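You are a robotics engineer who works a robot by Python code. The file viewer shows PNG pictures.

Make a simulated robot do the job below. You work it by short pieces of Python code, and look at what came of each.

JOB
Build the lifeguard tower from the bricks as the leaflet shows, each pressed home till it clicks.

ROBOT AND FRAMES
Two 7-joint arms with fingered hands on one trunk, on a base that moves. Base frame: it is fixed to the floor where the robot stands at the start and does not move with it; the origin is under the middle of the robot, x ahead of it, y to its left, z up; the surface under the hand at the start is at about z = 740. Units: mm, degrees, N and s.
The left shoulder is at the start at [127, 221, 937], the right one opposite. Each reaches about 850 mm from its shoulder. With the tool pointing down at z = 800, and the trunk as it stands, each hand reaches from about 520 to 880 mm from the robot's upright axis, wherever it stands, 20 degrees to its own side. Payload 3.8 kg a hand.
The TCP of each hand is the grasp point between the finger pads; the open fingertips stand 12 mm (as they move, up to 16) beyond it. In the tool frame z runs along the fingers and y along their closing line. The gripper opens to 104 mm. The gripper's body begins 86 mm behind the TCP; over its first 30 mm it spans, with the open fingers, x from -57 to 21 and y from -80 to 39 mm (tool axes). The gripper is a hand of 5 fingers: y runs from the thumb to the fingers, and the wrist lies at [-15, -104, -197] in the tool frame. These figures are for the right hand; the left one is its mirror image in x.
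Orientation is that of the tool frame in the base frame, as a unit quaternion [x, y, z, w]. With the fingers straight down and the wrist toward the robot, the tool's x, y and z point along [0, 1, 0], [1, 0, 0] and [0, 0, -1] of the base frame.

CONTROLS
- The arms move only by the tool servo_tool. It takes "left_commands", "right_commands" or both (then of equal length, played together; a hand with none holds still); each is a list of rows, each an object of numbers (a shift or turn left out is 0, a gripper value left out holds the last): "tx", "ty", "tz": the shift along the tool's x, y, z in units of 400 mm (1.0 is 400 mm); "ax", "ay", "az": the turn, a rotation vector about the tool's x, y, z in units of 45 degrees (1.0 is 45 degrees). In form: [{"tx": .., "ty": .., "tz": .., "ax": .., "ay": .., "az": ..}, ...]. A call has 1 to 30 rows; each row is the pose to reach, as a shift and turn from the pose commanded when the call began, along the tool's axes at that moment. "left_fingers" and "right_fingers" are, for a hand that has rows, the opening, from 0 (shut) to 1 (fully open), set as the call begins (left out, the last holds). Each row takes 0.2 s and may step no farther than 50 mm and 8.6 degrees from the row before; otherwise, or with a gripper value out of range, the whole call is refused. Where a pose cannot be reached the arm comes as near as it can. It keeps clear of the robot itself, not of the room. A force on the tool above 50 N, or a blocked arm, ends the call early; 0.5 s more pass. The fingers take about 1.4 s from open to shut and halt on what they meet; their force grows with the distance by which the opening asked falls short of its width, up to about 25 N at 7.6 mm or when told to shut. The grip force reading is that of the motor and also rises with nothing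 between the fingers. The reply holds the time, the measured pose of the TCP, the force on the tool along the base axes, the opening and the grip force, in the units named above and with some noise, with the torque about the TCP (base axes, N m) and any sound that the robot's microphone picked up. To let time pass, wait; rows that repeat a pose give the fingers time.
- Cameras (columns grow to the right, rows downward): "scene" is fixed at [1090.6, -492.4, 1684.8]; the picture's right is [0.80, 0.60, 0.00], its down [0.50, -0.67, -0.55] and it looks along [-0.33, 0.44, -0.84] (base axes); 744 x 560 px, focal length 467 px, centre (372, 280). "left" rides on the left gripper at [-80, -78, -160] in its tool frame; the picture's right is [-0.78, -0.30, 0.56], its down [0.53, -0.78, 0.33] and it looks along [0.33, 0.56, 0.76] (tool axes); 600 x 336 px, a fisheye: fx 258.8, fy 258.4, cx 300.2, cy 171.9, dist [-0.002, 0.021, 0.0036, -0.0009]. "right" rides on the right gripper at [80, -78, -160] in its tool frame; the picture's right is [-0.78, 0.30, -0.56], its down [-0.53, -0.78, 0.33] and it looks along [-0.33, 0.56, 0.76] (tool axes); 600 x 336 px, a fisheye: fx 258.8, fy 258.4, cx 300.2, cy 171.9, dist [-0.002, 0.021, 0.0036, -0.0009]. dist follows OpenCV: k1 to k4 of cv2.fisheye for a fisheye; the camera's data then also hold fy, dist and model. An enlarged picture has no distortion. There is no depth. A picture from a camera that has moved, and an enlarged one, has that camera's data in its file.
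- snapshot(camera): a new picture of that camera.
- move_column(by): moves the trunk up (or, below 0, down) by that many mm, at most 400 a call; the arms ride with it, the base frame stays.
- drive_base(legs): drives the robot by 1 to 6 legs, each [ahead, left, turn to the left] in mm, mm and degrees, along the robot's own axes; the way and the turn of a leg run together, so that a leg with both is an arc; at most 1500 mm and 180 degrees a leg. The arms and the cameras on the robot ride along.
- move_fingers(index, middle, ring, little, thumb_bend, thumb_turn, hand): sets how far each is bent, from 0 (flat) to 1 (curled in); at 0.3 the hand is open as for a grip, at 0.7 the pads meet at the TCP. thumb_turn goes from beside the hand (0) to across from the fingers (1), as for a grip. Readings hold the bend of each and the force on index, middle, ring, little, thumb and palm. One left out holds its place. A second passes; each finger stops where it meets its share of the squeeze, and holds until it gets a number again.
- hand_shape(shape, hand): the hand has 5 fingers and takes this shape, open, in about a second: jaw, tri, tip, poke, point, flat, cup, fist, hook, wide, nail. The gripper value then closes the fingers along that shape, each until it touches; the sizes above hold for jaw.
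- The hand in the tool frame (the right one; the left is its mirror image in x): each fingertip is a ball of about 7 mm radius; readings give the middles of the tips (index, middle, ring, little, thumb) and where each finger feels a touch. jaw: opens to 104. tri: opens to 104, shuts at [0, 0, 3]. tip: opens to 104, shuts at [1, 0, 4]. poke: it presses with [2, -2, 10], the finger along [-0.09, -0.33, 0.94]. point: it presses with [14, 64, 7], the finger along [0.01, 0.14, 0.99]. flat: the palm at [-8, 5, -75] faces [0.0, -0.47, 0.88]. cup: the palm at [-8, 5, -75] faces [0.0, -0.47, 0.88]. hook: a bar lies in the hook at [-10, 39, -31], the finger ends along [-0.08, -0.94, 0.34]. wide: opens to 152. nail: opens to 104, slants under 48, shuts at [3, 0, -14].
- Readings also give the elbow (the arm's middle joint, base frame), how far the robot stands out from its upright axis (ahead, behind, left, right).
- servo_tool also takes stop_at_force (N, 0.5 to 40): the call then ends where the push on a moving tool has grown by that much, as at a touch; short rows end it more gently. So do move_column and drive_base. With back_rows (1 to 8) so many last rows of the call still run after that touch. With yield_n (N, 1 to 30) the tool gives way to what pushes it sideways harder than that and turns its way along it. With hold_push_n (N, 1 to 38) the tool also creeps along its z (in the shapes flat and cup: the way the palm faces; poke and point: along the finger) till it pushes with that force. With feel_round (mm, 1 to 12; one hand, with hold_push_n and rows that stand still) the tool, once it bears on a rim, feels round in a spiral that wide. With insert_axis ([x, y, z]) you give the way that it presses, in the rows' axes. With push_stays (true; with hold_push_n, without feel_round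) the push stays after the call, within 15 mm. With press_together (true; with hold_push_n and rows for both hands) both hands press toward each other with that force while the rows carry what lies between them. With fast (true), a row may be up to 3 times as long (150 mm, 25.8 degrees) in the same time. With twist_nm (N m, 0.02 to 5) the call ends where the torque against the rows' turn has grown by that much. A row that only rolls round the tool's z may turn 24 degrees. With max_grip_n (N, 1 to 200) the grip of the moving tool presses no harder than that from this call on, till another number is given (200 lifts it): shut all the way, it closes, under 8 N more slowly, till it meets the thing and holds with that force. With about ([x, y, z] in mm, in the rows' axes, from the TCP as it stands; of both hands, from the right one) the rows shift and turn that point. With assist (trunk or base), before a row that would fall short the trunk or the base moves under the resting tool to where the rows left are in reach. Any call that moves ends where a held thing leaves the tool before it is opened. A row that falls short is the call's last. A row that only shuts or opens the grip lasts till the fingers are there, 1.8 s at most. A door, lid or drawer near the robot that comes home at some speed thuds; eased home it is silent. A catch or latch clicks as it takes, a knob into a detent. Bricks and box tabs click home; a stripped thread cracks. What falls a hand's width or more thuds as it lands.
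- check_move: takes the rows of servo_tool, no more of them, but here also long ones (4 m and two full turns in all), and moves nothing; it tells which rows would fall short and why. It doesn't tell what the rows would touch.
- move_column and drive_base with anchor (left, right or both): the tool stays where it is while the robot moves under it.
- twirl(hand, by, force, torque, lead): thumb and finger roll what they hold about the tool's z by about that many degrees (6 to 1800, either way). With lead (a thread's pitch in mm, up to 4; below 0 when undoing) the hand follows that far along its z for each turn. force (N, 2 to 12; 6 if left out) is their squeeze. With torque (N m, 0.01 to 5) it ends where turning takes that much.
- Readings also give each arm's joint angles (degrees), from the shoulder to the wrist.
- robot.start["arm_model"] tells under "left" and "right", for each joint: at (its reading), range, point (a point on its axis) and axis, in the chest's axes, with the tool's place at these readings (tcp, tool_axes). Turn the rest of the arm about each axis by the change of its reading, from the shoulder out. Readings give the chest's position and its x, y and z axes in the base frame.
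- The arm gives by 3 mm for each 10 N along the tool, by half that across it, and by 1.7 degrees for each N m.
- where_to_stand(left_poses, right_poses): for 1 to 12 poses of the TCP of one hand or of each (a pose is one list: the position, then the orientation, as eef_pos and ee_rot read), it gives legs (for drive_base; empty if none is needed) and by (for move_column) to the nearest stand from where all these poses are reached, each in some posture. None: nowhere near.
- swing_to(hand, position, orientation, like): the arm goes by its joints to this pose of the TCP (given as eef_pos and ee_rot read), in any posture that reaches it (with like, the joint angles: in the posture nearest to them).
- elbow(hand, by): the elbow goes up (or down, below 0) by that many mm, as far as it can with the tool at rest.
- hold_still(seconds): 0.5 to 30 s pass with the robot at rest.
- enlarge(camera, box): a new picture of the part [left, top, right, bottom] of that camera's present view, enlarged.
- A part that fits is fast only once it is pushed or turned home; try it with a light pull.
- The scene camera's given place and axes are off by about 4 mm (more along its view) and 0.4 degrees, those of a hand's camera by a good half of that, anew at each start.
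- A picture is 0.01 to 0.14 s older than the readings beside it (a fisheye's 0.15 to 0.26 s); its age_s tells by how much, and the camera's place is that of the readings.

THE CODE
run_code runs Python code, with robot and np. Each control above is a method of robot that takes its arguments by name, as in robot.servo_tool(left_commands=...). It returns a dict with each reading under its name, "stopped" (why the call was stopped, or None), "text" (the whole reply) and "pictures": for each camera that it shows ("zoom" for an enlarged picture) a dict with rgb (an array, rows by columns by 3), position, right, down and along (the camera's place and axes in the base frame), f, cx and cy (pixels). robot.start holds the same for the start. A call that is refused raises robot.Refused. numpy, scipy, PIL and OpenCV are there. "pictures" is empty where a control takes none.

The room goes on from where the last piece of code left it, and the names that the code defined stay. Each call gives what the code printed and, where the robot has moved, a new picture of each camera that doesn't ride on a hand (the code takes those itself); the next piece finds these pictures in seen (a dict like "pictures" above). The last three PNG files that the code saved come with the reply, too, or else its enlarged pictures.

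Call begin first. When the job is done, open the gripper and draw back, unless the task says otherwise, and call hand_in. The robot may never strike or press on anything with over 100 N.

Request:
begin()

```text
The code runs in /workdir/runs/start0.
t: 0.0
left_eef_pos: [451.5, 113.1, 986.5]
left_ee_rot: [0.707, 0.707, 0.0, 0.0]
left_contact_force: [-0.1, 0.7, -0.6]
left_moment: [0.0, 0.0, 0.0]
left_finger_gap: 103.5
left_grip_force: 0.0
left_shape: jaw
left_bend: [0.3, 0.3, 0.3, 0.3, 0.3, 0.97]
left_finger forces: [0.0, 0.0, 0.0, 0.1, 0.0, 0.1]
left_fingertips: [[-6.3, 58.9, 3.0], [11.1, 59.0, 3.4], [27.9, 60.3, 0.1], [43.4, 57.0, -18.2], [0.1, -59.1, 2.5]]
left_joint angles: [128.4, 44.1, -53.8, 124.3, 86.8, -115.2, 74.3]
left_elbow: [343.3, 405.0, 1009.8]
right_eef_pos: [456.1, -280.3, 1033.5]
right_ee_rot: [0.706, 0.708, 0.0, 0.0]
right_contact_force: [0.2, 0.9, -0.3]
right_moment: [0.01, 0.01, -0.02]
right_finger_gap: 103.6
right_grip_force: 0.0
right_shape: jaw
right_bend: [0.3, 0.3, 0.3, 0.3, 0.3, 0.97]
right_finger forces: [0.0, 0.0, 0.1, 0.0, 0.0, 0.0]
right_fingertips: [[5.5, 57.4, 2.8], [-11.4, 59.0, 3.1], [-27.6, 58.1, 0.6], [-42.8, 56.8, -19.8], [0.5, -58.4, 1.9]]
right_joint angles: [36.3, 115.4, 33.9, 116.7, 113.2, -85.3, 38.4]
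right_elbow: [120.4, -476.3, 1077.4]
trunk travel left (down, up): [-50.0, 406.0]
robot x, y, heading: [0.5, -1.4, -0.1]
stands out: [531.0, 317.0, 479.0, 556.0]
chest position: [90.8, 0.8, 953.3]
chest axes: [[0.9097, 0.0, -0.4153], [0.0, 1.0, 0.0], [0.4153, 0.0, 0.9097]]
at 0 s; pictures: scene
```

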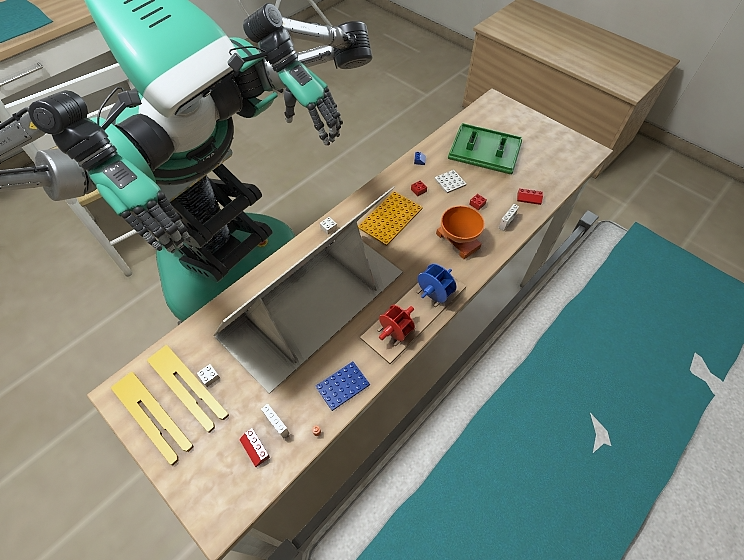

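```python
from PIL import Image
import cv2
print(robot.start.keys())
def save(p,name):
    Image.fromarray(p['rgb']).save(name)
l=robot.snapshot(camera='left'); r=robot.snapshot(camera='right')
print(l['text'])
print(l['pictures'].keys())
save(l['pictures']['left'],'l.png'); save(r['pictures']['right'],'r.png')
print({k:v for k,v in l['pictures']['left'].items() if k!='rgb'})
print(robot.start['arm_model'])
```

```text
dict_keys(['stopped', 'text', 't', 'left_eef_pos', 'left_ee_rot', 'left_contact_force', 'left_moment', 'left_finger_gap', 'left_grip_force', 'left_shape', 'left_bend', 'left_finger forces', 'left_fingertips', 'left_joint angles', 'left_elbow', 'right_eef_pos', 'right_ee_rot', 'right_contact_force', 'right_moment', 'right_finger_gap', 'right_grip_force', 'right_shape', 'right_bend', 'right_finger forces', 'right_fingertips', 'right_joint angles', 'right_elbow', 'trunk travel left (down, up)', 'robot x, y, heading', 'stands out', 'chest position', 'chest axes', 'pictures', 'arm_model'])
taken
dict_keys(['left'])
{'position': array([ 371.8,   33.7, 1147.8]), 'right': array([-0.2959, -0.7757, -0.5574]), 'down': array([-0.7764,  0.5354, -0.3328]), 'along': array([ 0.5566,  0.3342, -0.7606]), 'f': 258.8, 'cx': 300.2, 'cy': 171.9, 'fy': 258.4, 'dist': array([-0.002 ,  0.021 ,  0.0036, -0.0009]), 'model': 'fisheye', 'age_s': 0.23}
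{'left': {'at': [128.43, 44.08, -53.83, 124.3, 86.78, -115.17, 74.26], 'range': [[-66.0, 170.0], [-23.0, 147.0], [-147.0, 147.0], [2.0, 144.0], [-164.0, 164.0], [-115.0, 115.0], [-172.0, 172.0]], 'point': [[39.6, 152.1, 0.1], [39.6, 221.1, 0.1], [88.9, 282.1, 39.3], [206.0, 407.1, 154.6], [194.0, 323.1, 223.0], [136.7, 128.8, 316.3], [185.1, 128.8, 290.1]], 'axis': [[0.0, -1.0, 0.0], [-0.6219, 0.0, 0.7831], [-0.5625, -0.6957, -0.4467], [0.8236, -0.4239, -0.3769], [0.2568, 0.8711, -0.4186], [-0.4586, -0.2714, -0.8462], [-0.8792, 0.0, 0.4765]], 'slides': [False, False, False, False, False, False, False], 'tcp': [313.7, 113.8, 180.3], 'tool_axes': [[0.0, 1.0, -0.0001], [0.9097, 0.0001, 0.4153], [0.4153, -0.0001, -0.9097]]}, 'right': {'at': [36.34, 115.4, 33.92, 116.67, 113.24, -85.29, 38.42], 'range': [[-66.0, 170.0], [-23.0, 147.0], [-147.0, 147.0], [2.0, 144.0], [-164.0, 164.0], [-115.0, 115.0], [-172.0, 172.0]], 'point': [[39.6, -152.0, 0.1], [39.6, -221.1, 0.2], [17.3, -300.2, 30.4], [-23.7, -477.8, 127.6], [21.1, -433.5, 216.6], [120.1, -295.3, 360.9], [168.5, -295.3, 334.7]], 'axis': [[0.0, -1.0, 0.0], [-0.8053, 0.0, -0.5928], [-0.2543, -0.9033, 0.3455], [-0.8938, 0.356, 0.2728], [0.4443, 0.6194, 0.6473], [0.2962, -0.7834, 0.5464], [0.8791, 0.0, -0.4766]], 'slides': [False, False, False, False, False, False, False], 'tcp': [297.1, -280.3, 224.9], 'tool_axes': [[-0.0001, 1.0, -0.0001], [0.9097, 0.0001, 0.4153], [0.4153, -0.0001, -0.9097]]}}
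at 0 s; pictures: l.png, r.png
```

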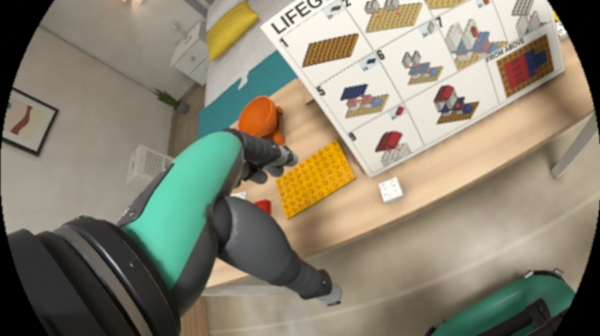

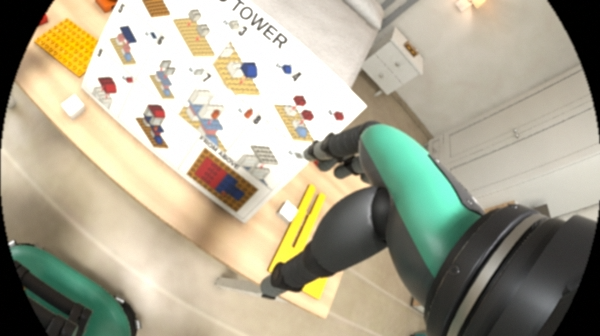

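```python
z=robot.enlarge(camera='right',box=[70,0,370,230])
p=z['pictures']['zoom']; print(p['rgb'].shape,{k:v for k,v in p.items() if k!='rgb'})
save(p,'a.png')
z=robot.enlarge(camera='left',box=[260,0,570,185])
p=z['pictures']['zoom']; print(p['rgb'].shape,{k:v for k,v in p.items() if k!='rgb'})
save(p,'b.png')
z=robot.enlarge(camera='scene',box=[300,100,560,290])
p=z['pictures']['zoom']; print(p['rgb'].shape,{k:v for k,v in p.items() if k!='rgb'})
save(p,'c.png')
```

```text
(600, 600, 3) {'position': array([ 377.7, -200. , 1192.8]), 'right': array([ 0.2956, -0.7767,  0.5562]), 'down': array([-0.7779, -0.5336, -0.3319]), 'along': array([ 0.5546, -0.3346, -0.7619]), 'f': 330.1, 'cx': 492.3, 'cy': 432.5, 'age_s': 0.219}
(600, 600, 3) {'position': array([ 371.8,   33.7, 1147.8]), 'right': array([-0.2959, -0.7757, -0.5574]), 'down': array([-0.7764,  0.5354, -0.3328]), 'along': array([ 0.5566,  0.3342, -0.7606]), 'f': 257.7, 'cx': 47.3, 'cy': 552.4, 'age_s': 0.23}
(560, 744, 3) {'position': array([1090.6, -492.4, 1684.8]), 'right': array([0.7976, 0.6032, 0.    ]), 'down': array([ 0.5041, -0.6666, -0.5491]), 'along': array([-0.3313,  0.438 , -0.8357]), 'f': 1335.5, 'cx': 206.0, 'cy': 523.2, 'age_s': 0.081}
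at 0 s; pictures: a.png, b.png, c.png
```

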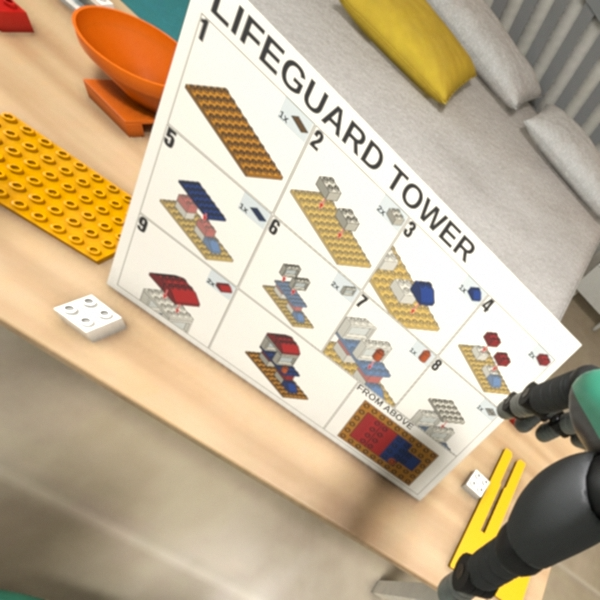

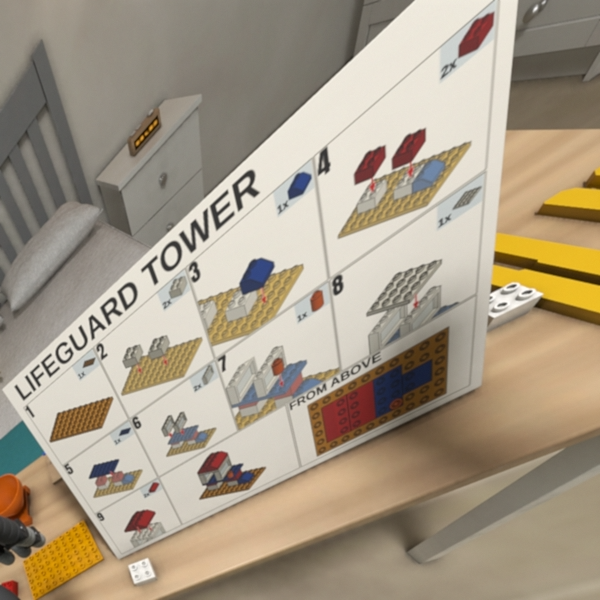

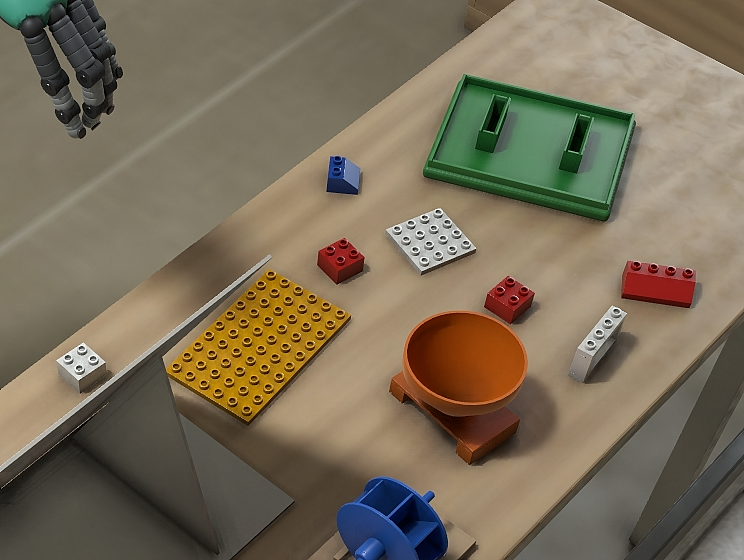

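```python
from scipy.spatial.transform import Rotation as Rot
np.set_printoptions(precision=2,suppress=True,linewidth=160)
def proj(p,P):
    P=np.asarray(P,float); d=P-p['position']
    x=d@p['right']; y=d@p['down']; z=d@p['along']
    if p.get('model')=='fisheye':
        r=np.hypot(x,y); th=np.arctan2(r,z); k=p['dist']
        td=th*(1+k[0]*th**2+k[1]*th**4+k[2]*th**6+k[3]*th**8)
        s=td/np.maximum(r,1e-9)
        return np.stack([p['cx']+p['f']*x*s,p['cy']+p['fy']*y*s],-1)
    return np.stack([p['cx']+p['f']*x/z,p['cy']+p.get('fy',p['f'])*y/z],-1)
def ray(p,uv):
    uv=np.asarray(uv,float)
    x=(uv[...,0]-p['cx'])/p['f']; y=(uv[...,1]-p['cy'])/p.get('fy',p['f'])
    if p.get('model')=='fisheye':
        td=np.hypot(x,y); th=td.copy(); k=p['dist']
        for i in range(20):
            th=td/(1+k[0]*th**2+k[1]*th**4+k[2]*th**6+k[3]*th**8)
        s=np.tan(th)/np.maximum(td,1e-9); x=x*s; y=y*s
    d=x[...,None]*p['right']+y[...,None]*p['down']+p['along']
    return d/np.linalg.norm(d,axis=-1,keepdims=True)
def hit(p,uv,z):
    d=ray(p,uv); t=(z-p['position'][2])/d[...,2]
    return p['position']+d*np.asarray(t)[...,None]
def tri(obs):
    A=np.zeros((3,3)); b=np.zeros(3)
    for p,uv in obs:
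        d=ray(p,uv); M=np.eye(3)-np.outer(d,d); A+=M; b+=M@p['position']
    X=np.linalg.solve(A,b)
    return X,[np.linalg.norm(np.cross(X-p['position'],ray(p,uv))) for p,uv in obs]
def zoom(cam,box):
    return robot.enlarge(camera=cam,box=[float(b) for b in box])['pictures']['zoom']
sc0=robot.start['pictures']['scene']
zc=p
z1=zoom('scene',[90,330,350,530]); save(z1,'a.png')
z2=zoom('scene',[280,230,500,420]); save(z2,'b.png')
z3=zoom('scene',[220,380,340,480]); save(z3,'c.png')
for n,uv in dict(yellowplate=[[271,270],[350,313],[248,422],[165,372]],white22=[82,360],blueslope=[342,175],red1=[341,254],red2=[510,293],wplate=[431,240],redslope=[660,275],wall=[605,330]).items():
    print(n,hit(zc,uv,750))
print(hit(sc0,[[88,394],[492,89],[612,151],[218,559]],740))
```

```text
yellowplate [[594.76 266.26 750.  ]
 [685.58 266.09 750.  ]
 [685.16 105.01 750.  ]
 [591.67 105.74 750.  ]]
white22 [522.67  71.27 750.  ]
blueslope [575.63 416.34 750.  ]
red1 [636.38 324.2  750.  ]
red2 [792.1  378.26 750.  ]
wplate [695.73 392.65 750.  ]
redslope [894.58 484.82 750.  ]
wall [885.5  390.96 750.  ]
[[ 414.97 -581.92  740.  ]
 [ 576.39  846.62  740.  ]
 [1007.06  795.72  740.  ]
 [ 852.66 -621.9   740.  ]]
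at 0 s; pictures: a.png, b.png, c.png
```

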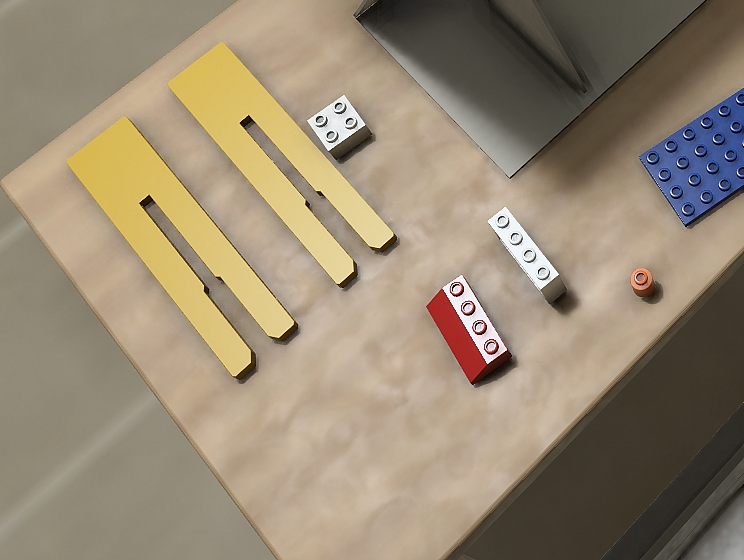

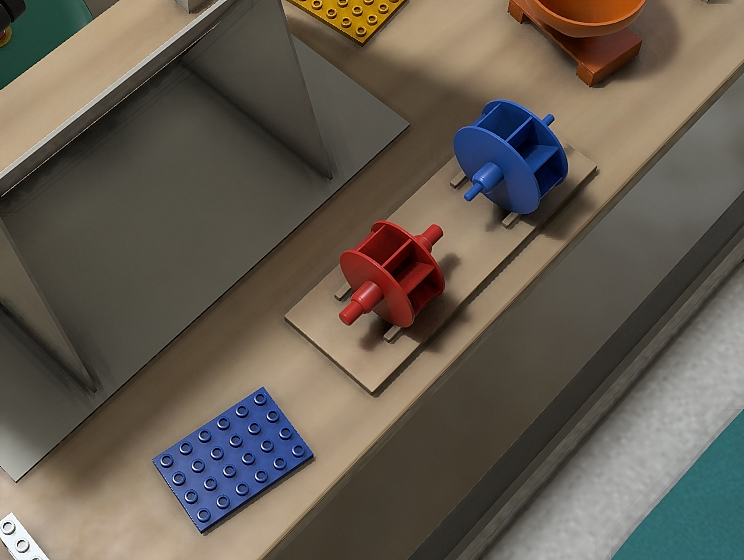

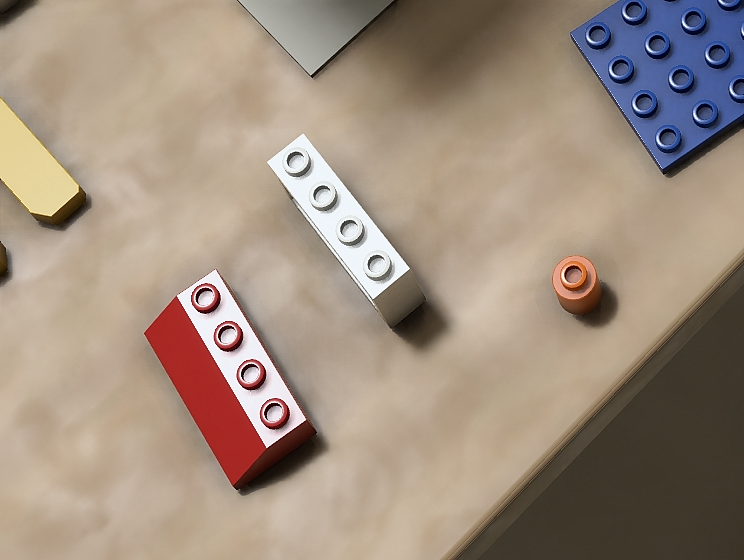

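```python
L0=l['pictures']['left']; R0=r['pictures']['right']
zr=zoom('right',[70,0,370,230]); zl=zoom('left',[260,0,570,185])
BL,e=tri([(zr,[108,286]),(zl,[119,559])]); print(BL,e)
BR,e=tri([(zr,[418,499]),(zl,[481,386])]); print(BR,e)
TR,e=tri([(zr,[581,345]),(sc0,[215,336])]); print(TR,e)
TL,e=tri([(zl,[3,388]),(zc,[270,257])]); print(TL,e)
```

```text
[578.21  93.37 732.47] [np.float64(1.9954457238808065), np.float64(1.9954457238808183)]
[ 528.8  -325.47  744.3 ] [np.float64(4.432760810398327), np.float64(4.432760810398433)]
[ 685.87 -362.18  998.19] [np.float64(13.392002472551228), np.float64(13.392002472551125)]
[ 721.1    72.35 1003.45] [np.float64(1.6040972358693433), np.float64(1.6040972358693864)]
at 0 s; pictures: 010_zoom.png, 011_zoom.png
```

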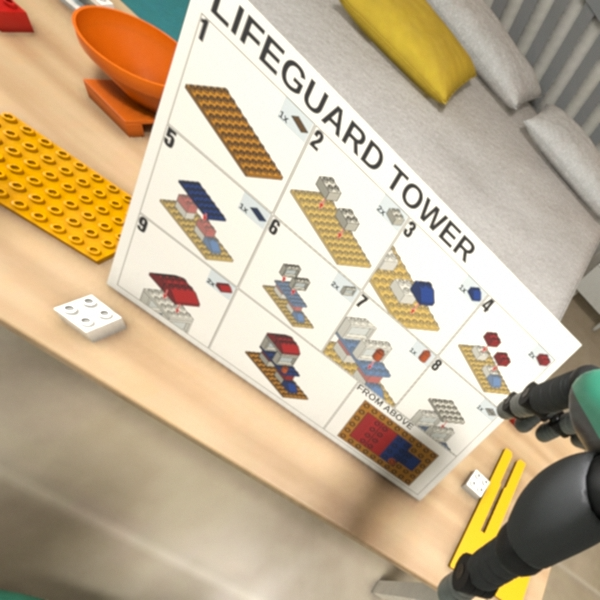

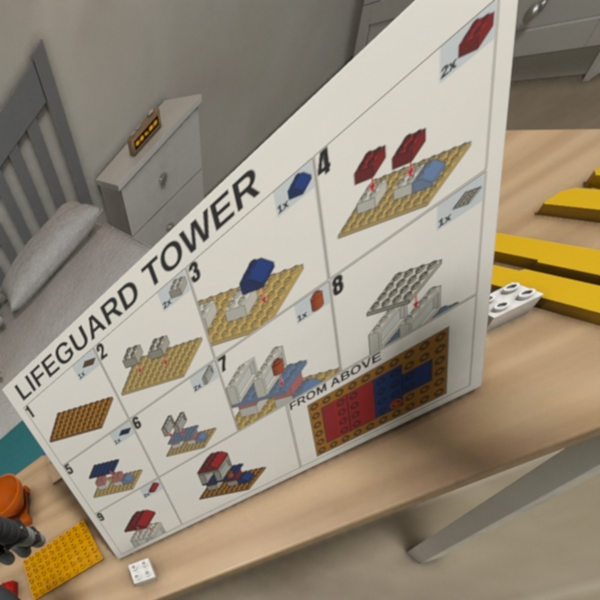

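```python
BL=np.array([577,93,738.]); BR=np.array([529,-325,738.]); TL=np.array([720,75,1001.])
U=(BR-BL); Wd=np.linalg.norm(U); U/=Wd; V=TL-BL; V-=U*(V@U); Hd=np.linalg.norm(V); V/=Hd; print(Wd,Hd,U,V)
def warp(p,O,U,V,w,h,s):
    uu,vv=np.meshgrid(np.arange(int(w*s))/s,np.arange(int(h*s))/s)
    P=O+uu[...,None]*U+vv[...,None]*V
    uv=proj(p,P).astype(np.float32)
    return cv2.remap(p['rgb'],uv[...,0],uv[...,1],cv2.INTER_CUBIC)
def panel(cam,base,u0,v0,w,h,s=6):
    O=BL+U*u0+V*(Hd-v0)
    c=np.array([O,O+U*w,O-V*h,O+U*w-V*h]); uv=proj(base,c)
    lo=np.maximum(uv.min(0)-2,0); hi=np.minimum(uv.max(0)+2,[600,336])
    z=zoom(cam,[lo[0],lo[1],hi[0],hi[1]])
    return warp(z,O,U,-V,w,h,s)
Image.fromarray(warp(zr,BL+V*Hd,U,-V,Wd,Hd,2.5)).save('a.png')
Image.fromarray(np.hstack([panel('right',R0,0,35,115,100),panel('right',R0,105,35,115,100)])).save('b.png')
Image.fromarray(np.hstack([panel('right',R0,205,35,115,100),panel('right',R0,305,35,115,100)])).save('c.png')
```

```text
420.7469548315234 299.899215357931 [-0.11 -0.99  0.  ] [ 0.48 -0.05  0.88]
at 0 s; pictures: a.png, b.png, c.png
```

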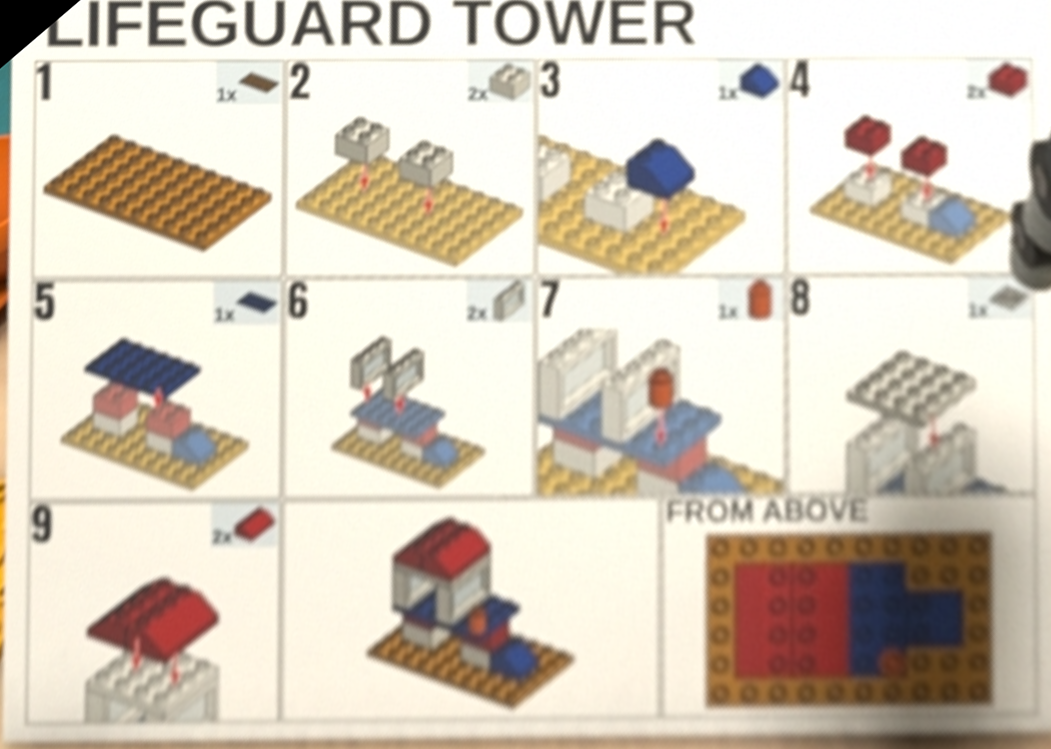

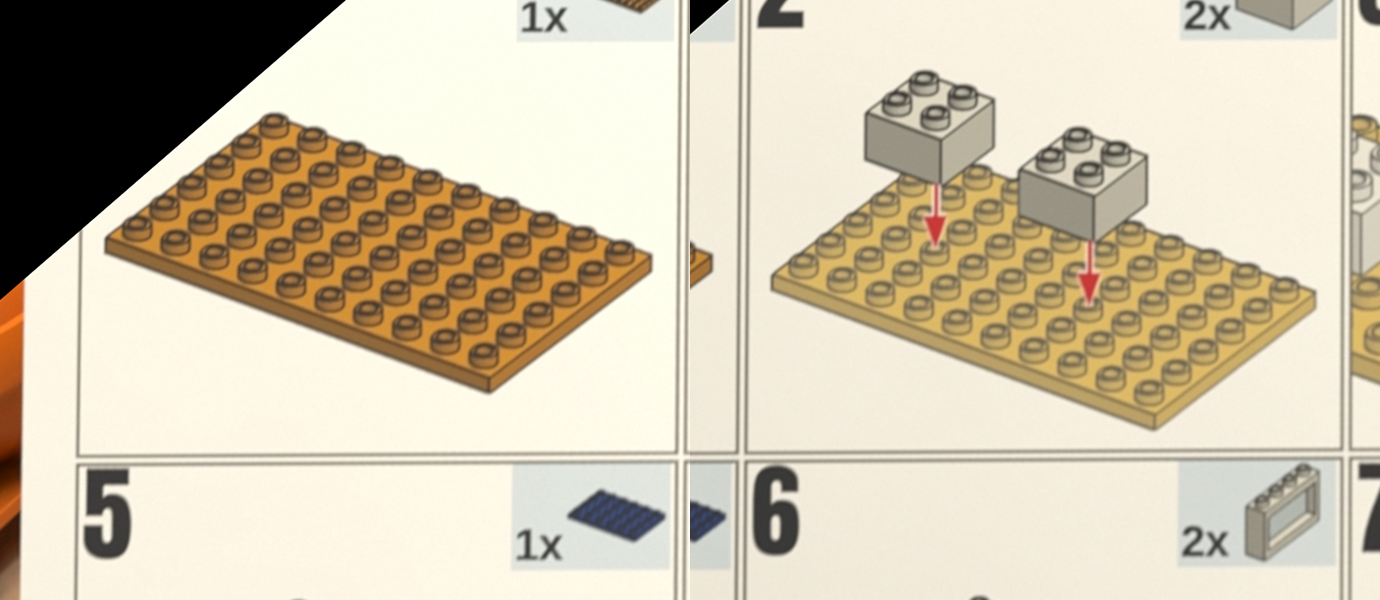

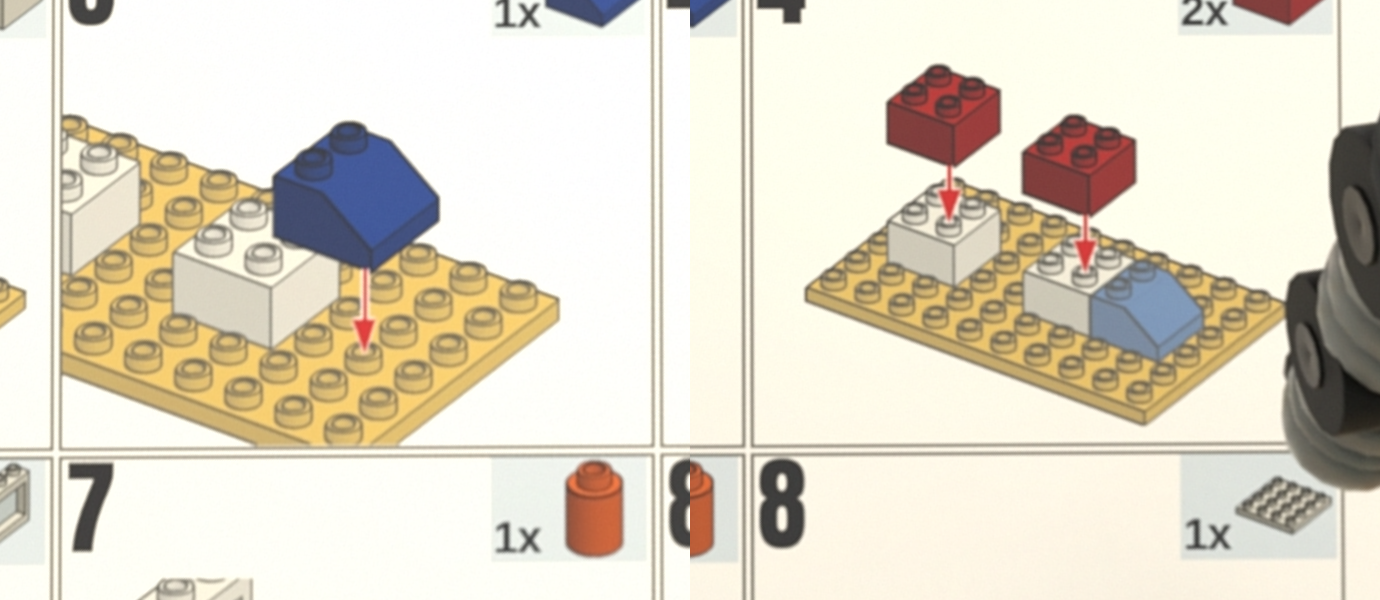

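```python
Image.fromarray(np.hstack([panel('right',R0,10,110,105,92,7),panel('right',R0,112,110,105,92,7)])).save('a.png')
Image.fromarray(np.hstack([panel('right',R0,212,110,105,92,7),panel('right',R0,312,110,105,92,7)])).save('b.png')
Image.fromarray(np.hstack([panel('right',R0,10,198,105,92,6),panel('right',R0,135,198,105,92,6),panel('right',R0,275,198,130,92,6)])).save('c.png')
```

```text
at 0 s; pictures: a.png, b.png
```

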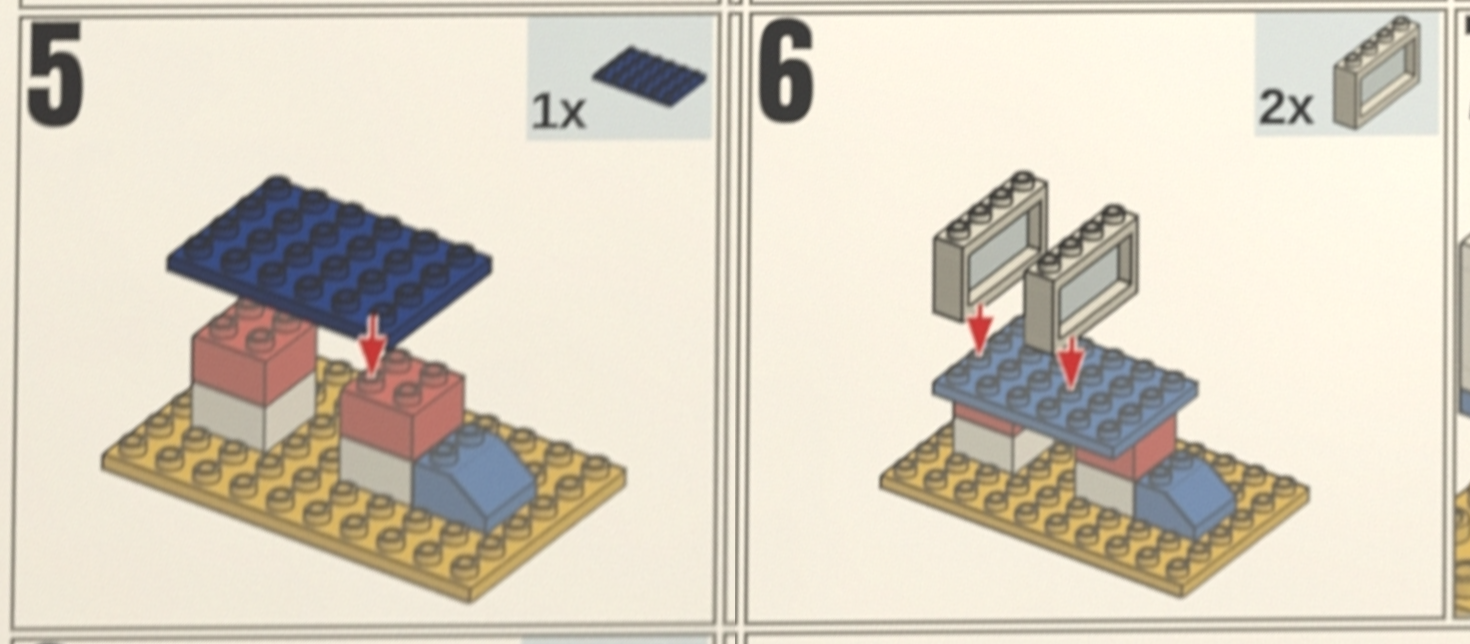

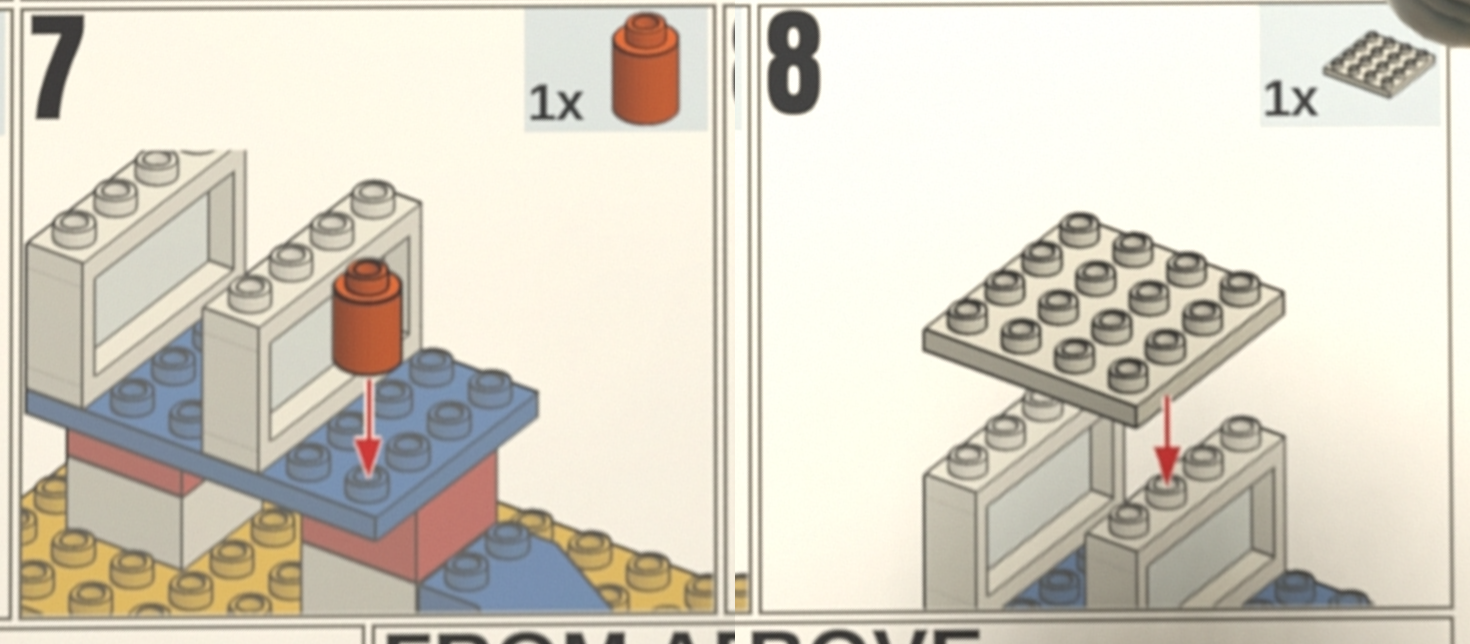

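```python
Image.fromarray(np.hstack([panel('right',R0,10,198,105,92,7),panel('right',R0,135,198,105,92,7)])).save('a.png')
Image.fromarray(panel('right',R0,275,198,130,92,7)).save('b.png')
```

```text
at 0 s; pictures: a.png, b.png
```

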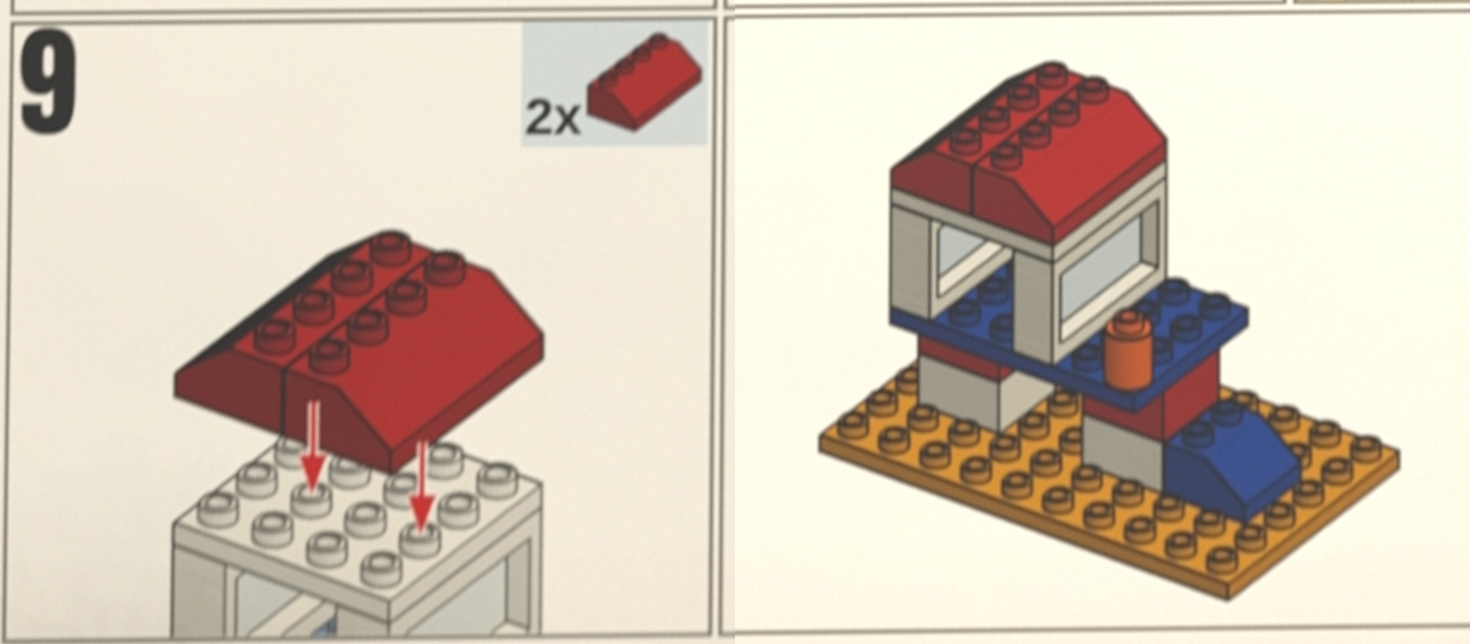

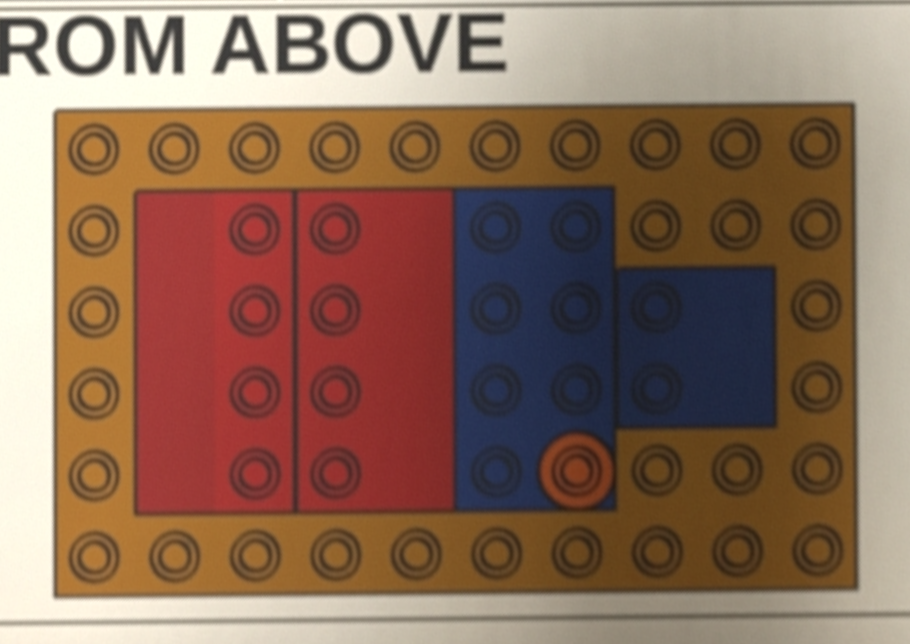

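```python
S=dict(robot.start)
def upd(r):
    global S
    for k,v in r.items():
        if k!='pictures': S[k]=v
    return r
for i in range(5):
    r_=upd(robot.hold_still(seconds=0.5)); print(r_['left_eef_pos'],r_['left_ee_rot'],r_['left_contact_force'],r_['robot x, y, heading'])
print(r_['text'])
for i in range(3):
    s=robot.snapshot(camera='left'); p=s['pictures']['left']; print(s.keys(),p['position'],[repr(x) for x in p['along']])
```

```text
[451.5, 113.1, 986.6] [0.707, 0.707, 0.0, 0.0] [-0.3, -0.2, -0.4] [0.5, -1.4, -0.1]
[451.5, 113.1, 986.6] [0.707, 0.707, 0.0, 0.0] [-0.3, -0.5, 0.1] [0.5, -1.4, -0.1]
[451.5, 113.1, 986.5] [0.707, 0.707, 0.0, 0.0] [-0.1, 0.6, 0.5] [0.5, -1.4, -0.1]
[451.5, 113.1, 986.5] [0.707, 0.707, 0.0, 0.0] [0.4, 0.3, 0.1] [0.5, -1.4, -0.1]
[451.5, 113.1, 986.5] [0.707, 0.707, 0.0, 0.0] [0.3, 0.3, 0.1] [0.5, -1.4, -0.1]
t: 2.5
left_eef_pos: [451.5, 113.1, 986.5]
left_ee_rot: [0.707, 0.707, 0.0, 0.0]
left_contact_force: [0.3, 0.3, 0.1]
left_mean force: [0.0, -0.44, -0.15]
left_moment: [-0.01, -0.01, 0.0]
left_finger_gap: 103.5
left_grip_force: 0.0
left_shape: jaw
left_bend: [0.3, 0.3, 0.3, 0.3, 0.3, 0.97]
left_finger forces: [0.0, 0.0, 0.0, 0.1, 0.0, 0.0]
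left_fingertips: [[-6.3, 58.9, 3.0], [11.1, 59.0, 3.4], [27.9, 60.3, 0.1], [43.4, 57.0, -18.2], [0.1, -59.1, 2.5]]
left_joint angles: [128.4, 44.1, -53.8, 124.3, 86.8, -115.2, 74.3]
left_elbow: [343.3, 405.0, 1009.8]
right_eef_pos: [456.1, -280.3, 1033.5]
right_ee_rot: [0.706, 0.708, 0.0, 0.0]
right_contact_force: [-0.2, -0.7, 0.7]
right_mean force: [0.07, 0.29, 0.37]
right_moment: [-0.02, -0.04, 0.0]
right_finger_gap: 103.6
right_grip_force: 0.1
right_shape: jaw
right_bend: [0.3, 0.3, 0.3, 0.3, 0.3, 0.97]
right_finger forces: [0.0, 0.0, 0.0, 0.1, 0.0, 0.1]
right_fingertips: [[5.5, 57.4, 2.8], [-11.4, 59.0, 3.1], [-27.6, 58.1, 0.6], [-42.8, 56.8, -19.8], [0.5, -58.4, 1.9]]
right_joint angles: [36.3, 115.4, 33.9, 116.7, 113.2, -85.3, 38.4]
right_elbow: [120.4, -476.3, 1077.4]
trunk travel left (down, up): [-50.0, 406.0]
robot x, y, heading: [0.5, -1.4, -0.1]
stands out: [531.0, 317.0, 479.0, 556.0]
chest position: [90.8, 0.8, 953.3]
chest axes: [[0.9097, 0.0, -0.4153], [0.0, 1.0, 0.0], [0.4153, 0.0, 0.9097]]
dict_keys(['stopped', 'text', 'taken', 'pictures']) [ 371.8   33.7 1147.9] ['np.float64(0.5566)', 'np.float64(0.3343)', 'np.float64(-0.7606)']
dict_keys(['stopped', 'text', 'taken', 'pictures']) [ 371.8   33.7 1147.9] ['np.float64(0.5566)', 'np.float64(0.3343)', 'np.float64(-0.7606)']
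dict_keys(['stopped', 'text', 'taken', 'pictures']) [ 371.8   33.7 1147.9] ['np.float64(0.5566)', 'np.float64(0.3343)', 'np.float64(-0.7606)']
at 3 s; pictures: scene
```

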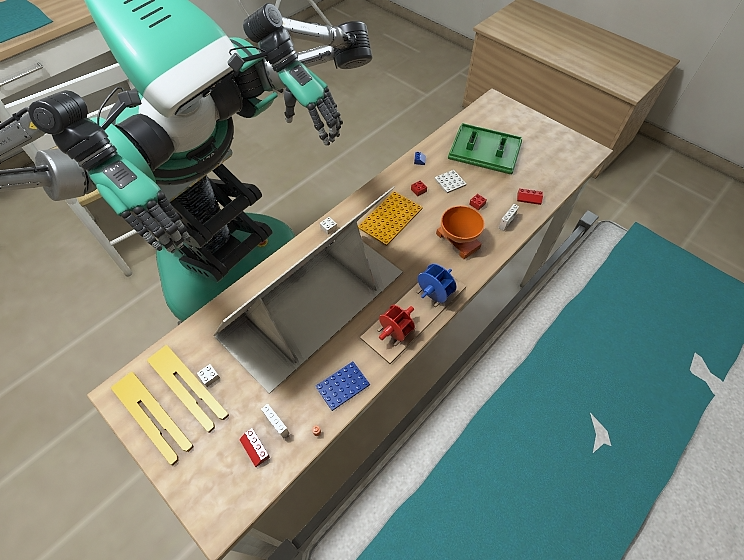

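```python
def Rz(d): return Rot.from_euler('z',d,degrees=True).as_matrix()
RD=np.array([[0,1,0],[1,0,0],[0,0,-1.]]).T
def Rdown(yaw): return Rz(yaw)@RD
def pose(h): return np.array(S[h+'_eef_pos'],float),Rot.from_quat(S[h+'_ee_rot']).as_matrix()
def yawof(R): return np.degrees(np.arctan2(R[1,1],R[0,1]))
def mkrows(p0,R0,way,step=30,astep=7):
    rows=[];pp,Rp=p0,R0
    for p1,R1 in way:
        p1=np.asarray(p1,float)
        rv=Rot.from_matrix(Rp.T@R1).as_rotvec()
        n=int(max(1,np.ceil(np.linalg.norm(p1-pp)/step),np.ceil(np.degrees(np.linalg.norm(rv))/astep)))
        for i in range(1,n+1):
            p=pp+(p1-pp)*i/n; R=Rp@Rot.from_rotvec(rv*i/n).as_matrix()
            t=R0.T@(p-p0)/400; a=np.degrees(Rot.from_matrix(R0.T@R).as_rotvec())/45
            rows.append(dict(tx=float(t[0]),ty=float(t[1]),tz=float(t[2]),ax=float(a[0]),ay=float(a[1]),az=float(a[2])))
        pp,Rp=p1,R1
    return rows
def extra(r):
    keys=set(k for k in r.keys())
    return [ln for ln in r['text'].split('\n') if not (ln.startswith(('left_','right_','t:','trunk','robot x','stands','chest')))]
def rep(h,r=None,full=False):
    p,R=pose(h)
    tilt=np.degrees(Rot.from_matrix(R@Rdown(yawof(R)).T).as_rotvec())
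    print(h,'pos',p,'yaw %.2f'%yawof(R),'tilt',tilt[:2],'F',S[h+'_contact_force'],'M',S[h+'_moment'],'gap',S[h+'_finger_gap'],'grip',S[h+'_grip_force'], (extra(r) if r else ''))
    if full: print('  ff',S[h+'_finger forces'],'tips',S[h+'_fingertips'],'bend',S[h+'_bend'],'q',S[h+'_joint angles'],'elbow',S[h+'_elbow'])
def servo(h,rows,fingers=None,quiet=False,**kw):
    a={h+'_commands':rows}
    if fingers is not None: a[h+'_fingers']=float(fingers)
    r=upd(robot.servo_tool(**a,**kw))
    if not quiet or r['stopped']: rep(h,r)
    return r
def goto(h,p,R=None,step=30,astep=7,fingers=None,quiet=False,**kw):
    p0,R0=pose(h)
    if R is None: R=R0
    rows=mkrows(p0,R0,[(p,R)],step,astep)
    assert len(rows)<=30
    return servo(h,rows,fingers,quiet,**kw)
def rel(h,d,step=30,fingers=None,quiet=False,**kw):
    p0,R0=pose(h)
    return goto(h,p0+np.asarray(d,float),R0,step,7,fingers,quiet,**kw)
def check(h,way):
    p0,R0=pose(h)
    rows=mkrows(p0,R0,way,1000,1000)
    r=robot.check_move(**{h+'_commands':rows}); print(r['text'])
check('left',[([520,185,950],Rdown(0)),([620,185,860],Rdown(0)),([640,185,755],Rdown(0)),([523,71,755],Rdown(0))])
check('left',[([640,330,850],Rdown(0)),([790,380,755],Rdown(0)),([890,480,755],Rdown(0))])
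```

```text
every row is in reach
left fingertips at the last pose, as now bent (base frame): [[580.0, 66.0, 752.0], [581.0, 83.0, 751.0], [582.0, 100.0, 755.0], [579.0, 115.0, 774.0], [463.0, 72.0, 753.0]]
left hand would fall short: row 3 (row 3: the arm is stretched; short by 99.0 mm and 0.0 degrees; no clear posture reaches the last pose from here; it does with the base 200.0 mm ahead and 0.0 to the left; with assist the robot looks for a place from which the rows are in reach)
left fingertips at the last pose, as now bent (base frame): [[947.0, 475.0, 752.0], [948.0, 492.0, 751.0], [949.0, 509.0, 755.0], [946.0, 524.0, 774.0], [830.0, 481.0, 753.0]]
at 3 s; pictures: scene
```

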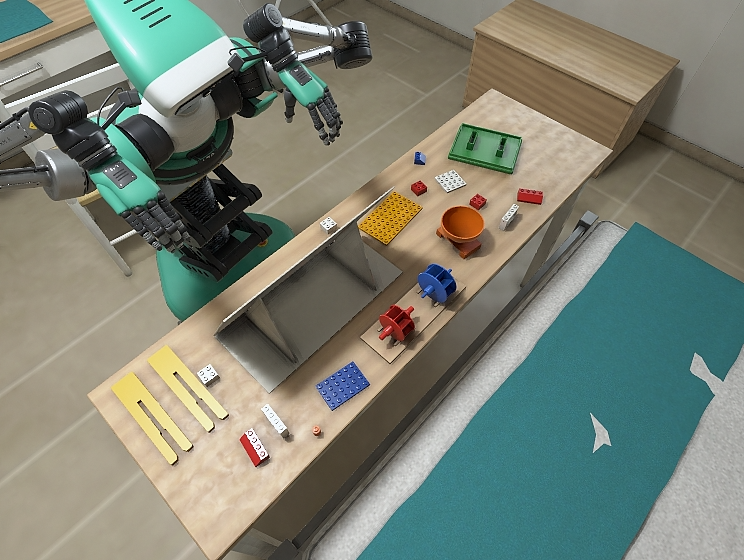

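```python
goto('left',[520,220,930],Rdown(0))
goto('left',[620,210,830],Rdown(0))
r_=upd(robot.hand_shape(shape='tri',hand='left')); rep('left',r_,True)
def snap(c): return robot.snapshot(camera=c)['pictures'][c]
p=snap('left'); Image.fromarray(p['rgb']).resize((1200,672),Image.BICUBIC).save('a.png')
save(zoom('scene',[300,80,480,260]),'b.png')
```

```text
left pos [518.3 221.8 930.7] yaw 0.00 tilt [0.   0.16] F [0.1, 0.4, 0.5] M [-0.01, 0.03, 0.0] gap 103.5 grip 0.1 ["left joints allow a turn about the tool's z of: [170.0, -90.0]"]
left pos [620.7 208.5 829. ] yaw 0.00 tilt [0.   0.16] F [-0.7, 0.3, 0.0] M [0.0, 0.01, 0.02] gap 103.5 grip 0.1 ["left joints allow a turn about the tool's z of: [140.0, -150.0]"]
left pos [620.8 208.6 829.1] yaw 0.00 tilt [0. 0.] F [0.1, 0.8, 0.2] M [0.0, 0.0, -0.02] gap 101.9 grip 0.0 []
  ff [0.0, 0.1, 0.0, 0.0, 0.0, 0.1] tips [[-7.6, 58.3, 3.2], [9.1, 59.4, 3.7], [25.2, -6.3, -52.0], [36.2, -9.1, -56.5], [0.1, -59.1, 2.5]] bend [0.31, 0.3, 0.93, 0.93, 0.3, 0.97] q [113.3, 59.2, -74.4, 111.2, 66.1, -80.7, 51.3] elbow [300.7, 454.5, 946.9]
at 7 s; pictures: scene, a.png, b.png
```

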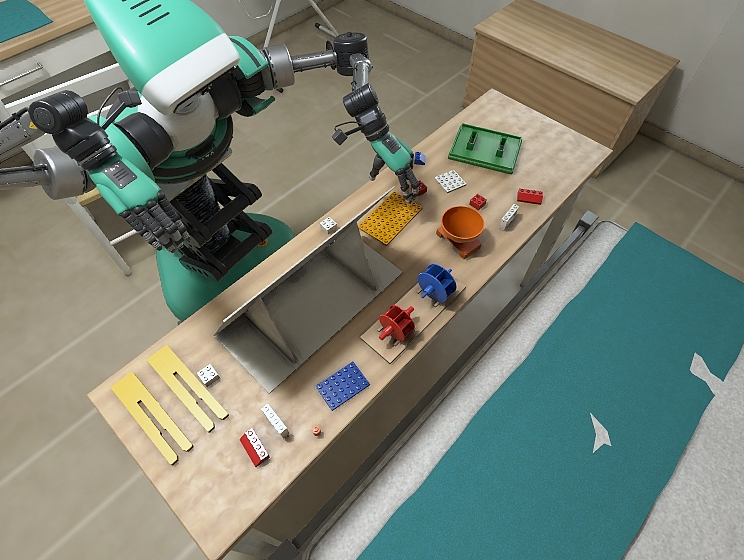

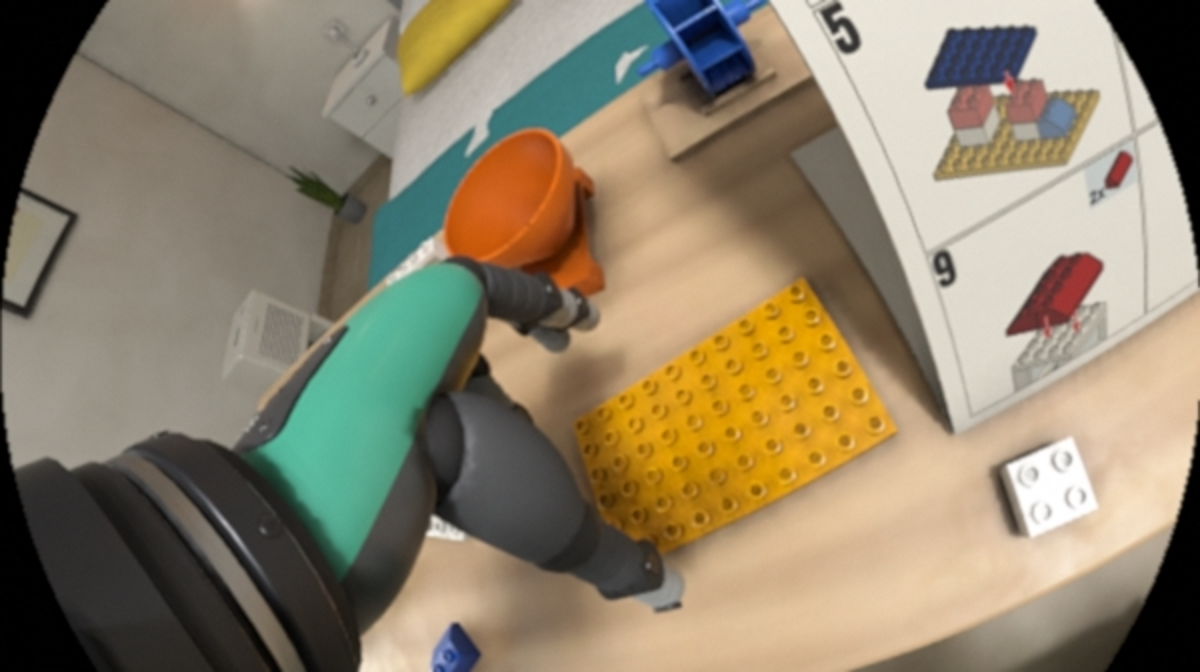

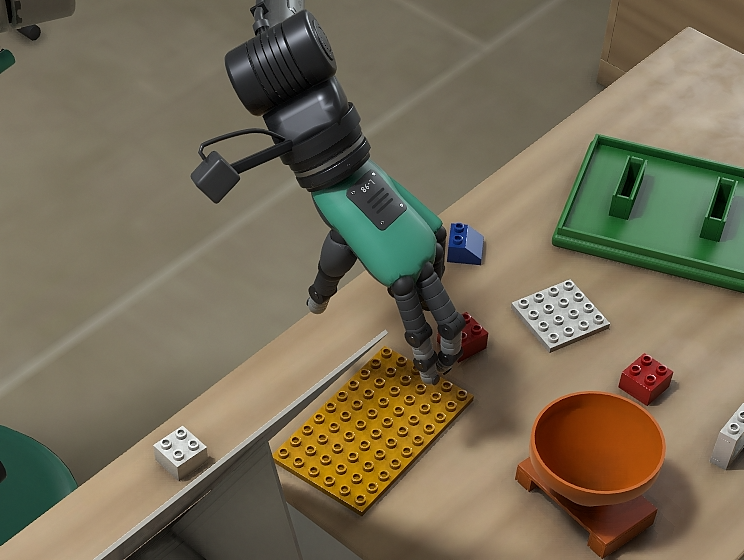

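```python
def campose(h):
    # nominal camera dict from a snapshot
    return snap(h)
def zoomat(cam,P,rad,base=None,minpx=100):
    if base is None: base=sc0 if cam=='scene' else snap(cam)
    P=np.asarray(P,float)
    c=np.array([[1,0,0],[-1,0,0],[0,1,0],[0,-1,0],[.7,.7,0],[.7,-.7,0],[-.7,.7,0],[-.7,-.7,0]])*rad+P
    uv=proj(base,c); lo=uv.min(0); hi=uv.max(0); m=(lo+hi)/2; s=max((hi-lo).max(),minpx)/2
    H,W=base['rgb'].shape[:2]
    box=[max(0,m[0]-s),max(0,m[1]-s),min(W,m[0]+s),min(H,m[1]+s)]
    return zoom(cam,box)
def top(p,c,z,half,s=8):
    # view from above: up=+x, left=+y
    hx,hy=(half,half) if np.isscalar(half) else half
    O=np.array([c[0]+hx,c[1]+hy,z]); return warp(p,O,np.array([0,-1,0.]),np.array([-1,0,0.]),2*hy,2*hx,s)
b=snap('left')
za=zoomat('left',[640,150,750],50,b); save(za,'a.png')
Image.fromarray(top(za,[640,160],750,60,7)).save('b.png')
zb=zoomat('left',[523,71,760],25,b); save(zb,'c.png')
```

```text
at 7 s; pictures: a.png, b.png, c.png
```

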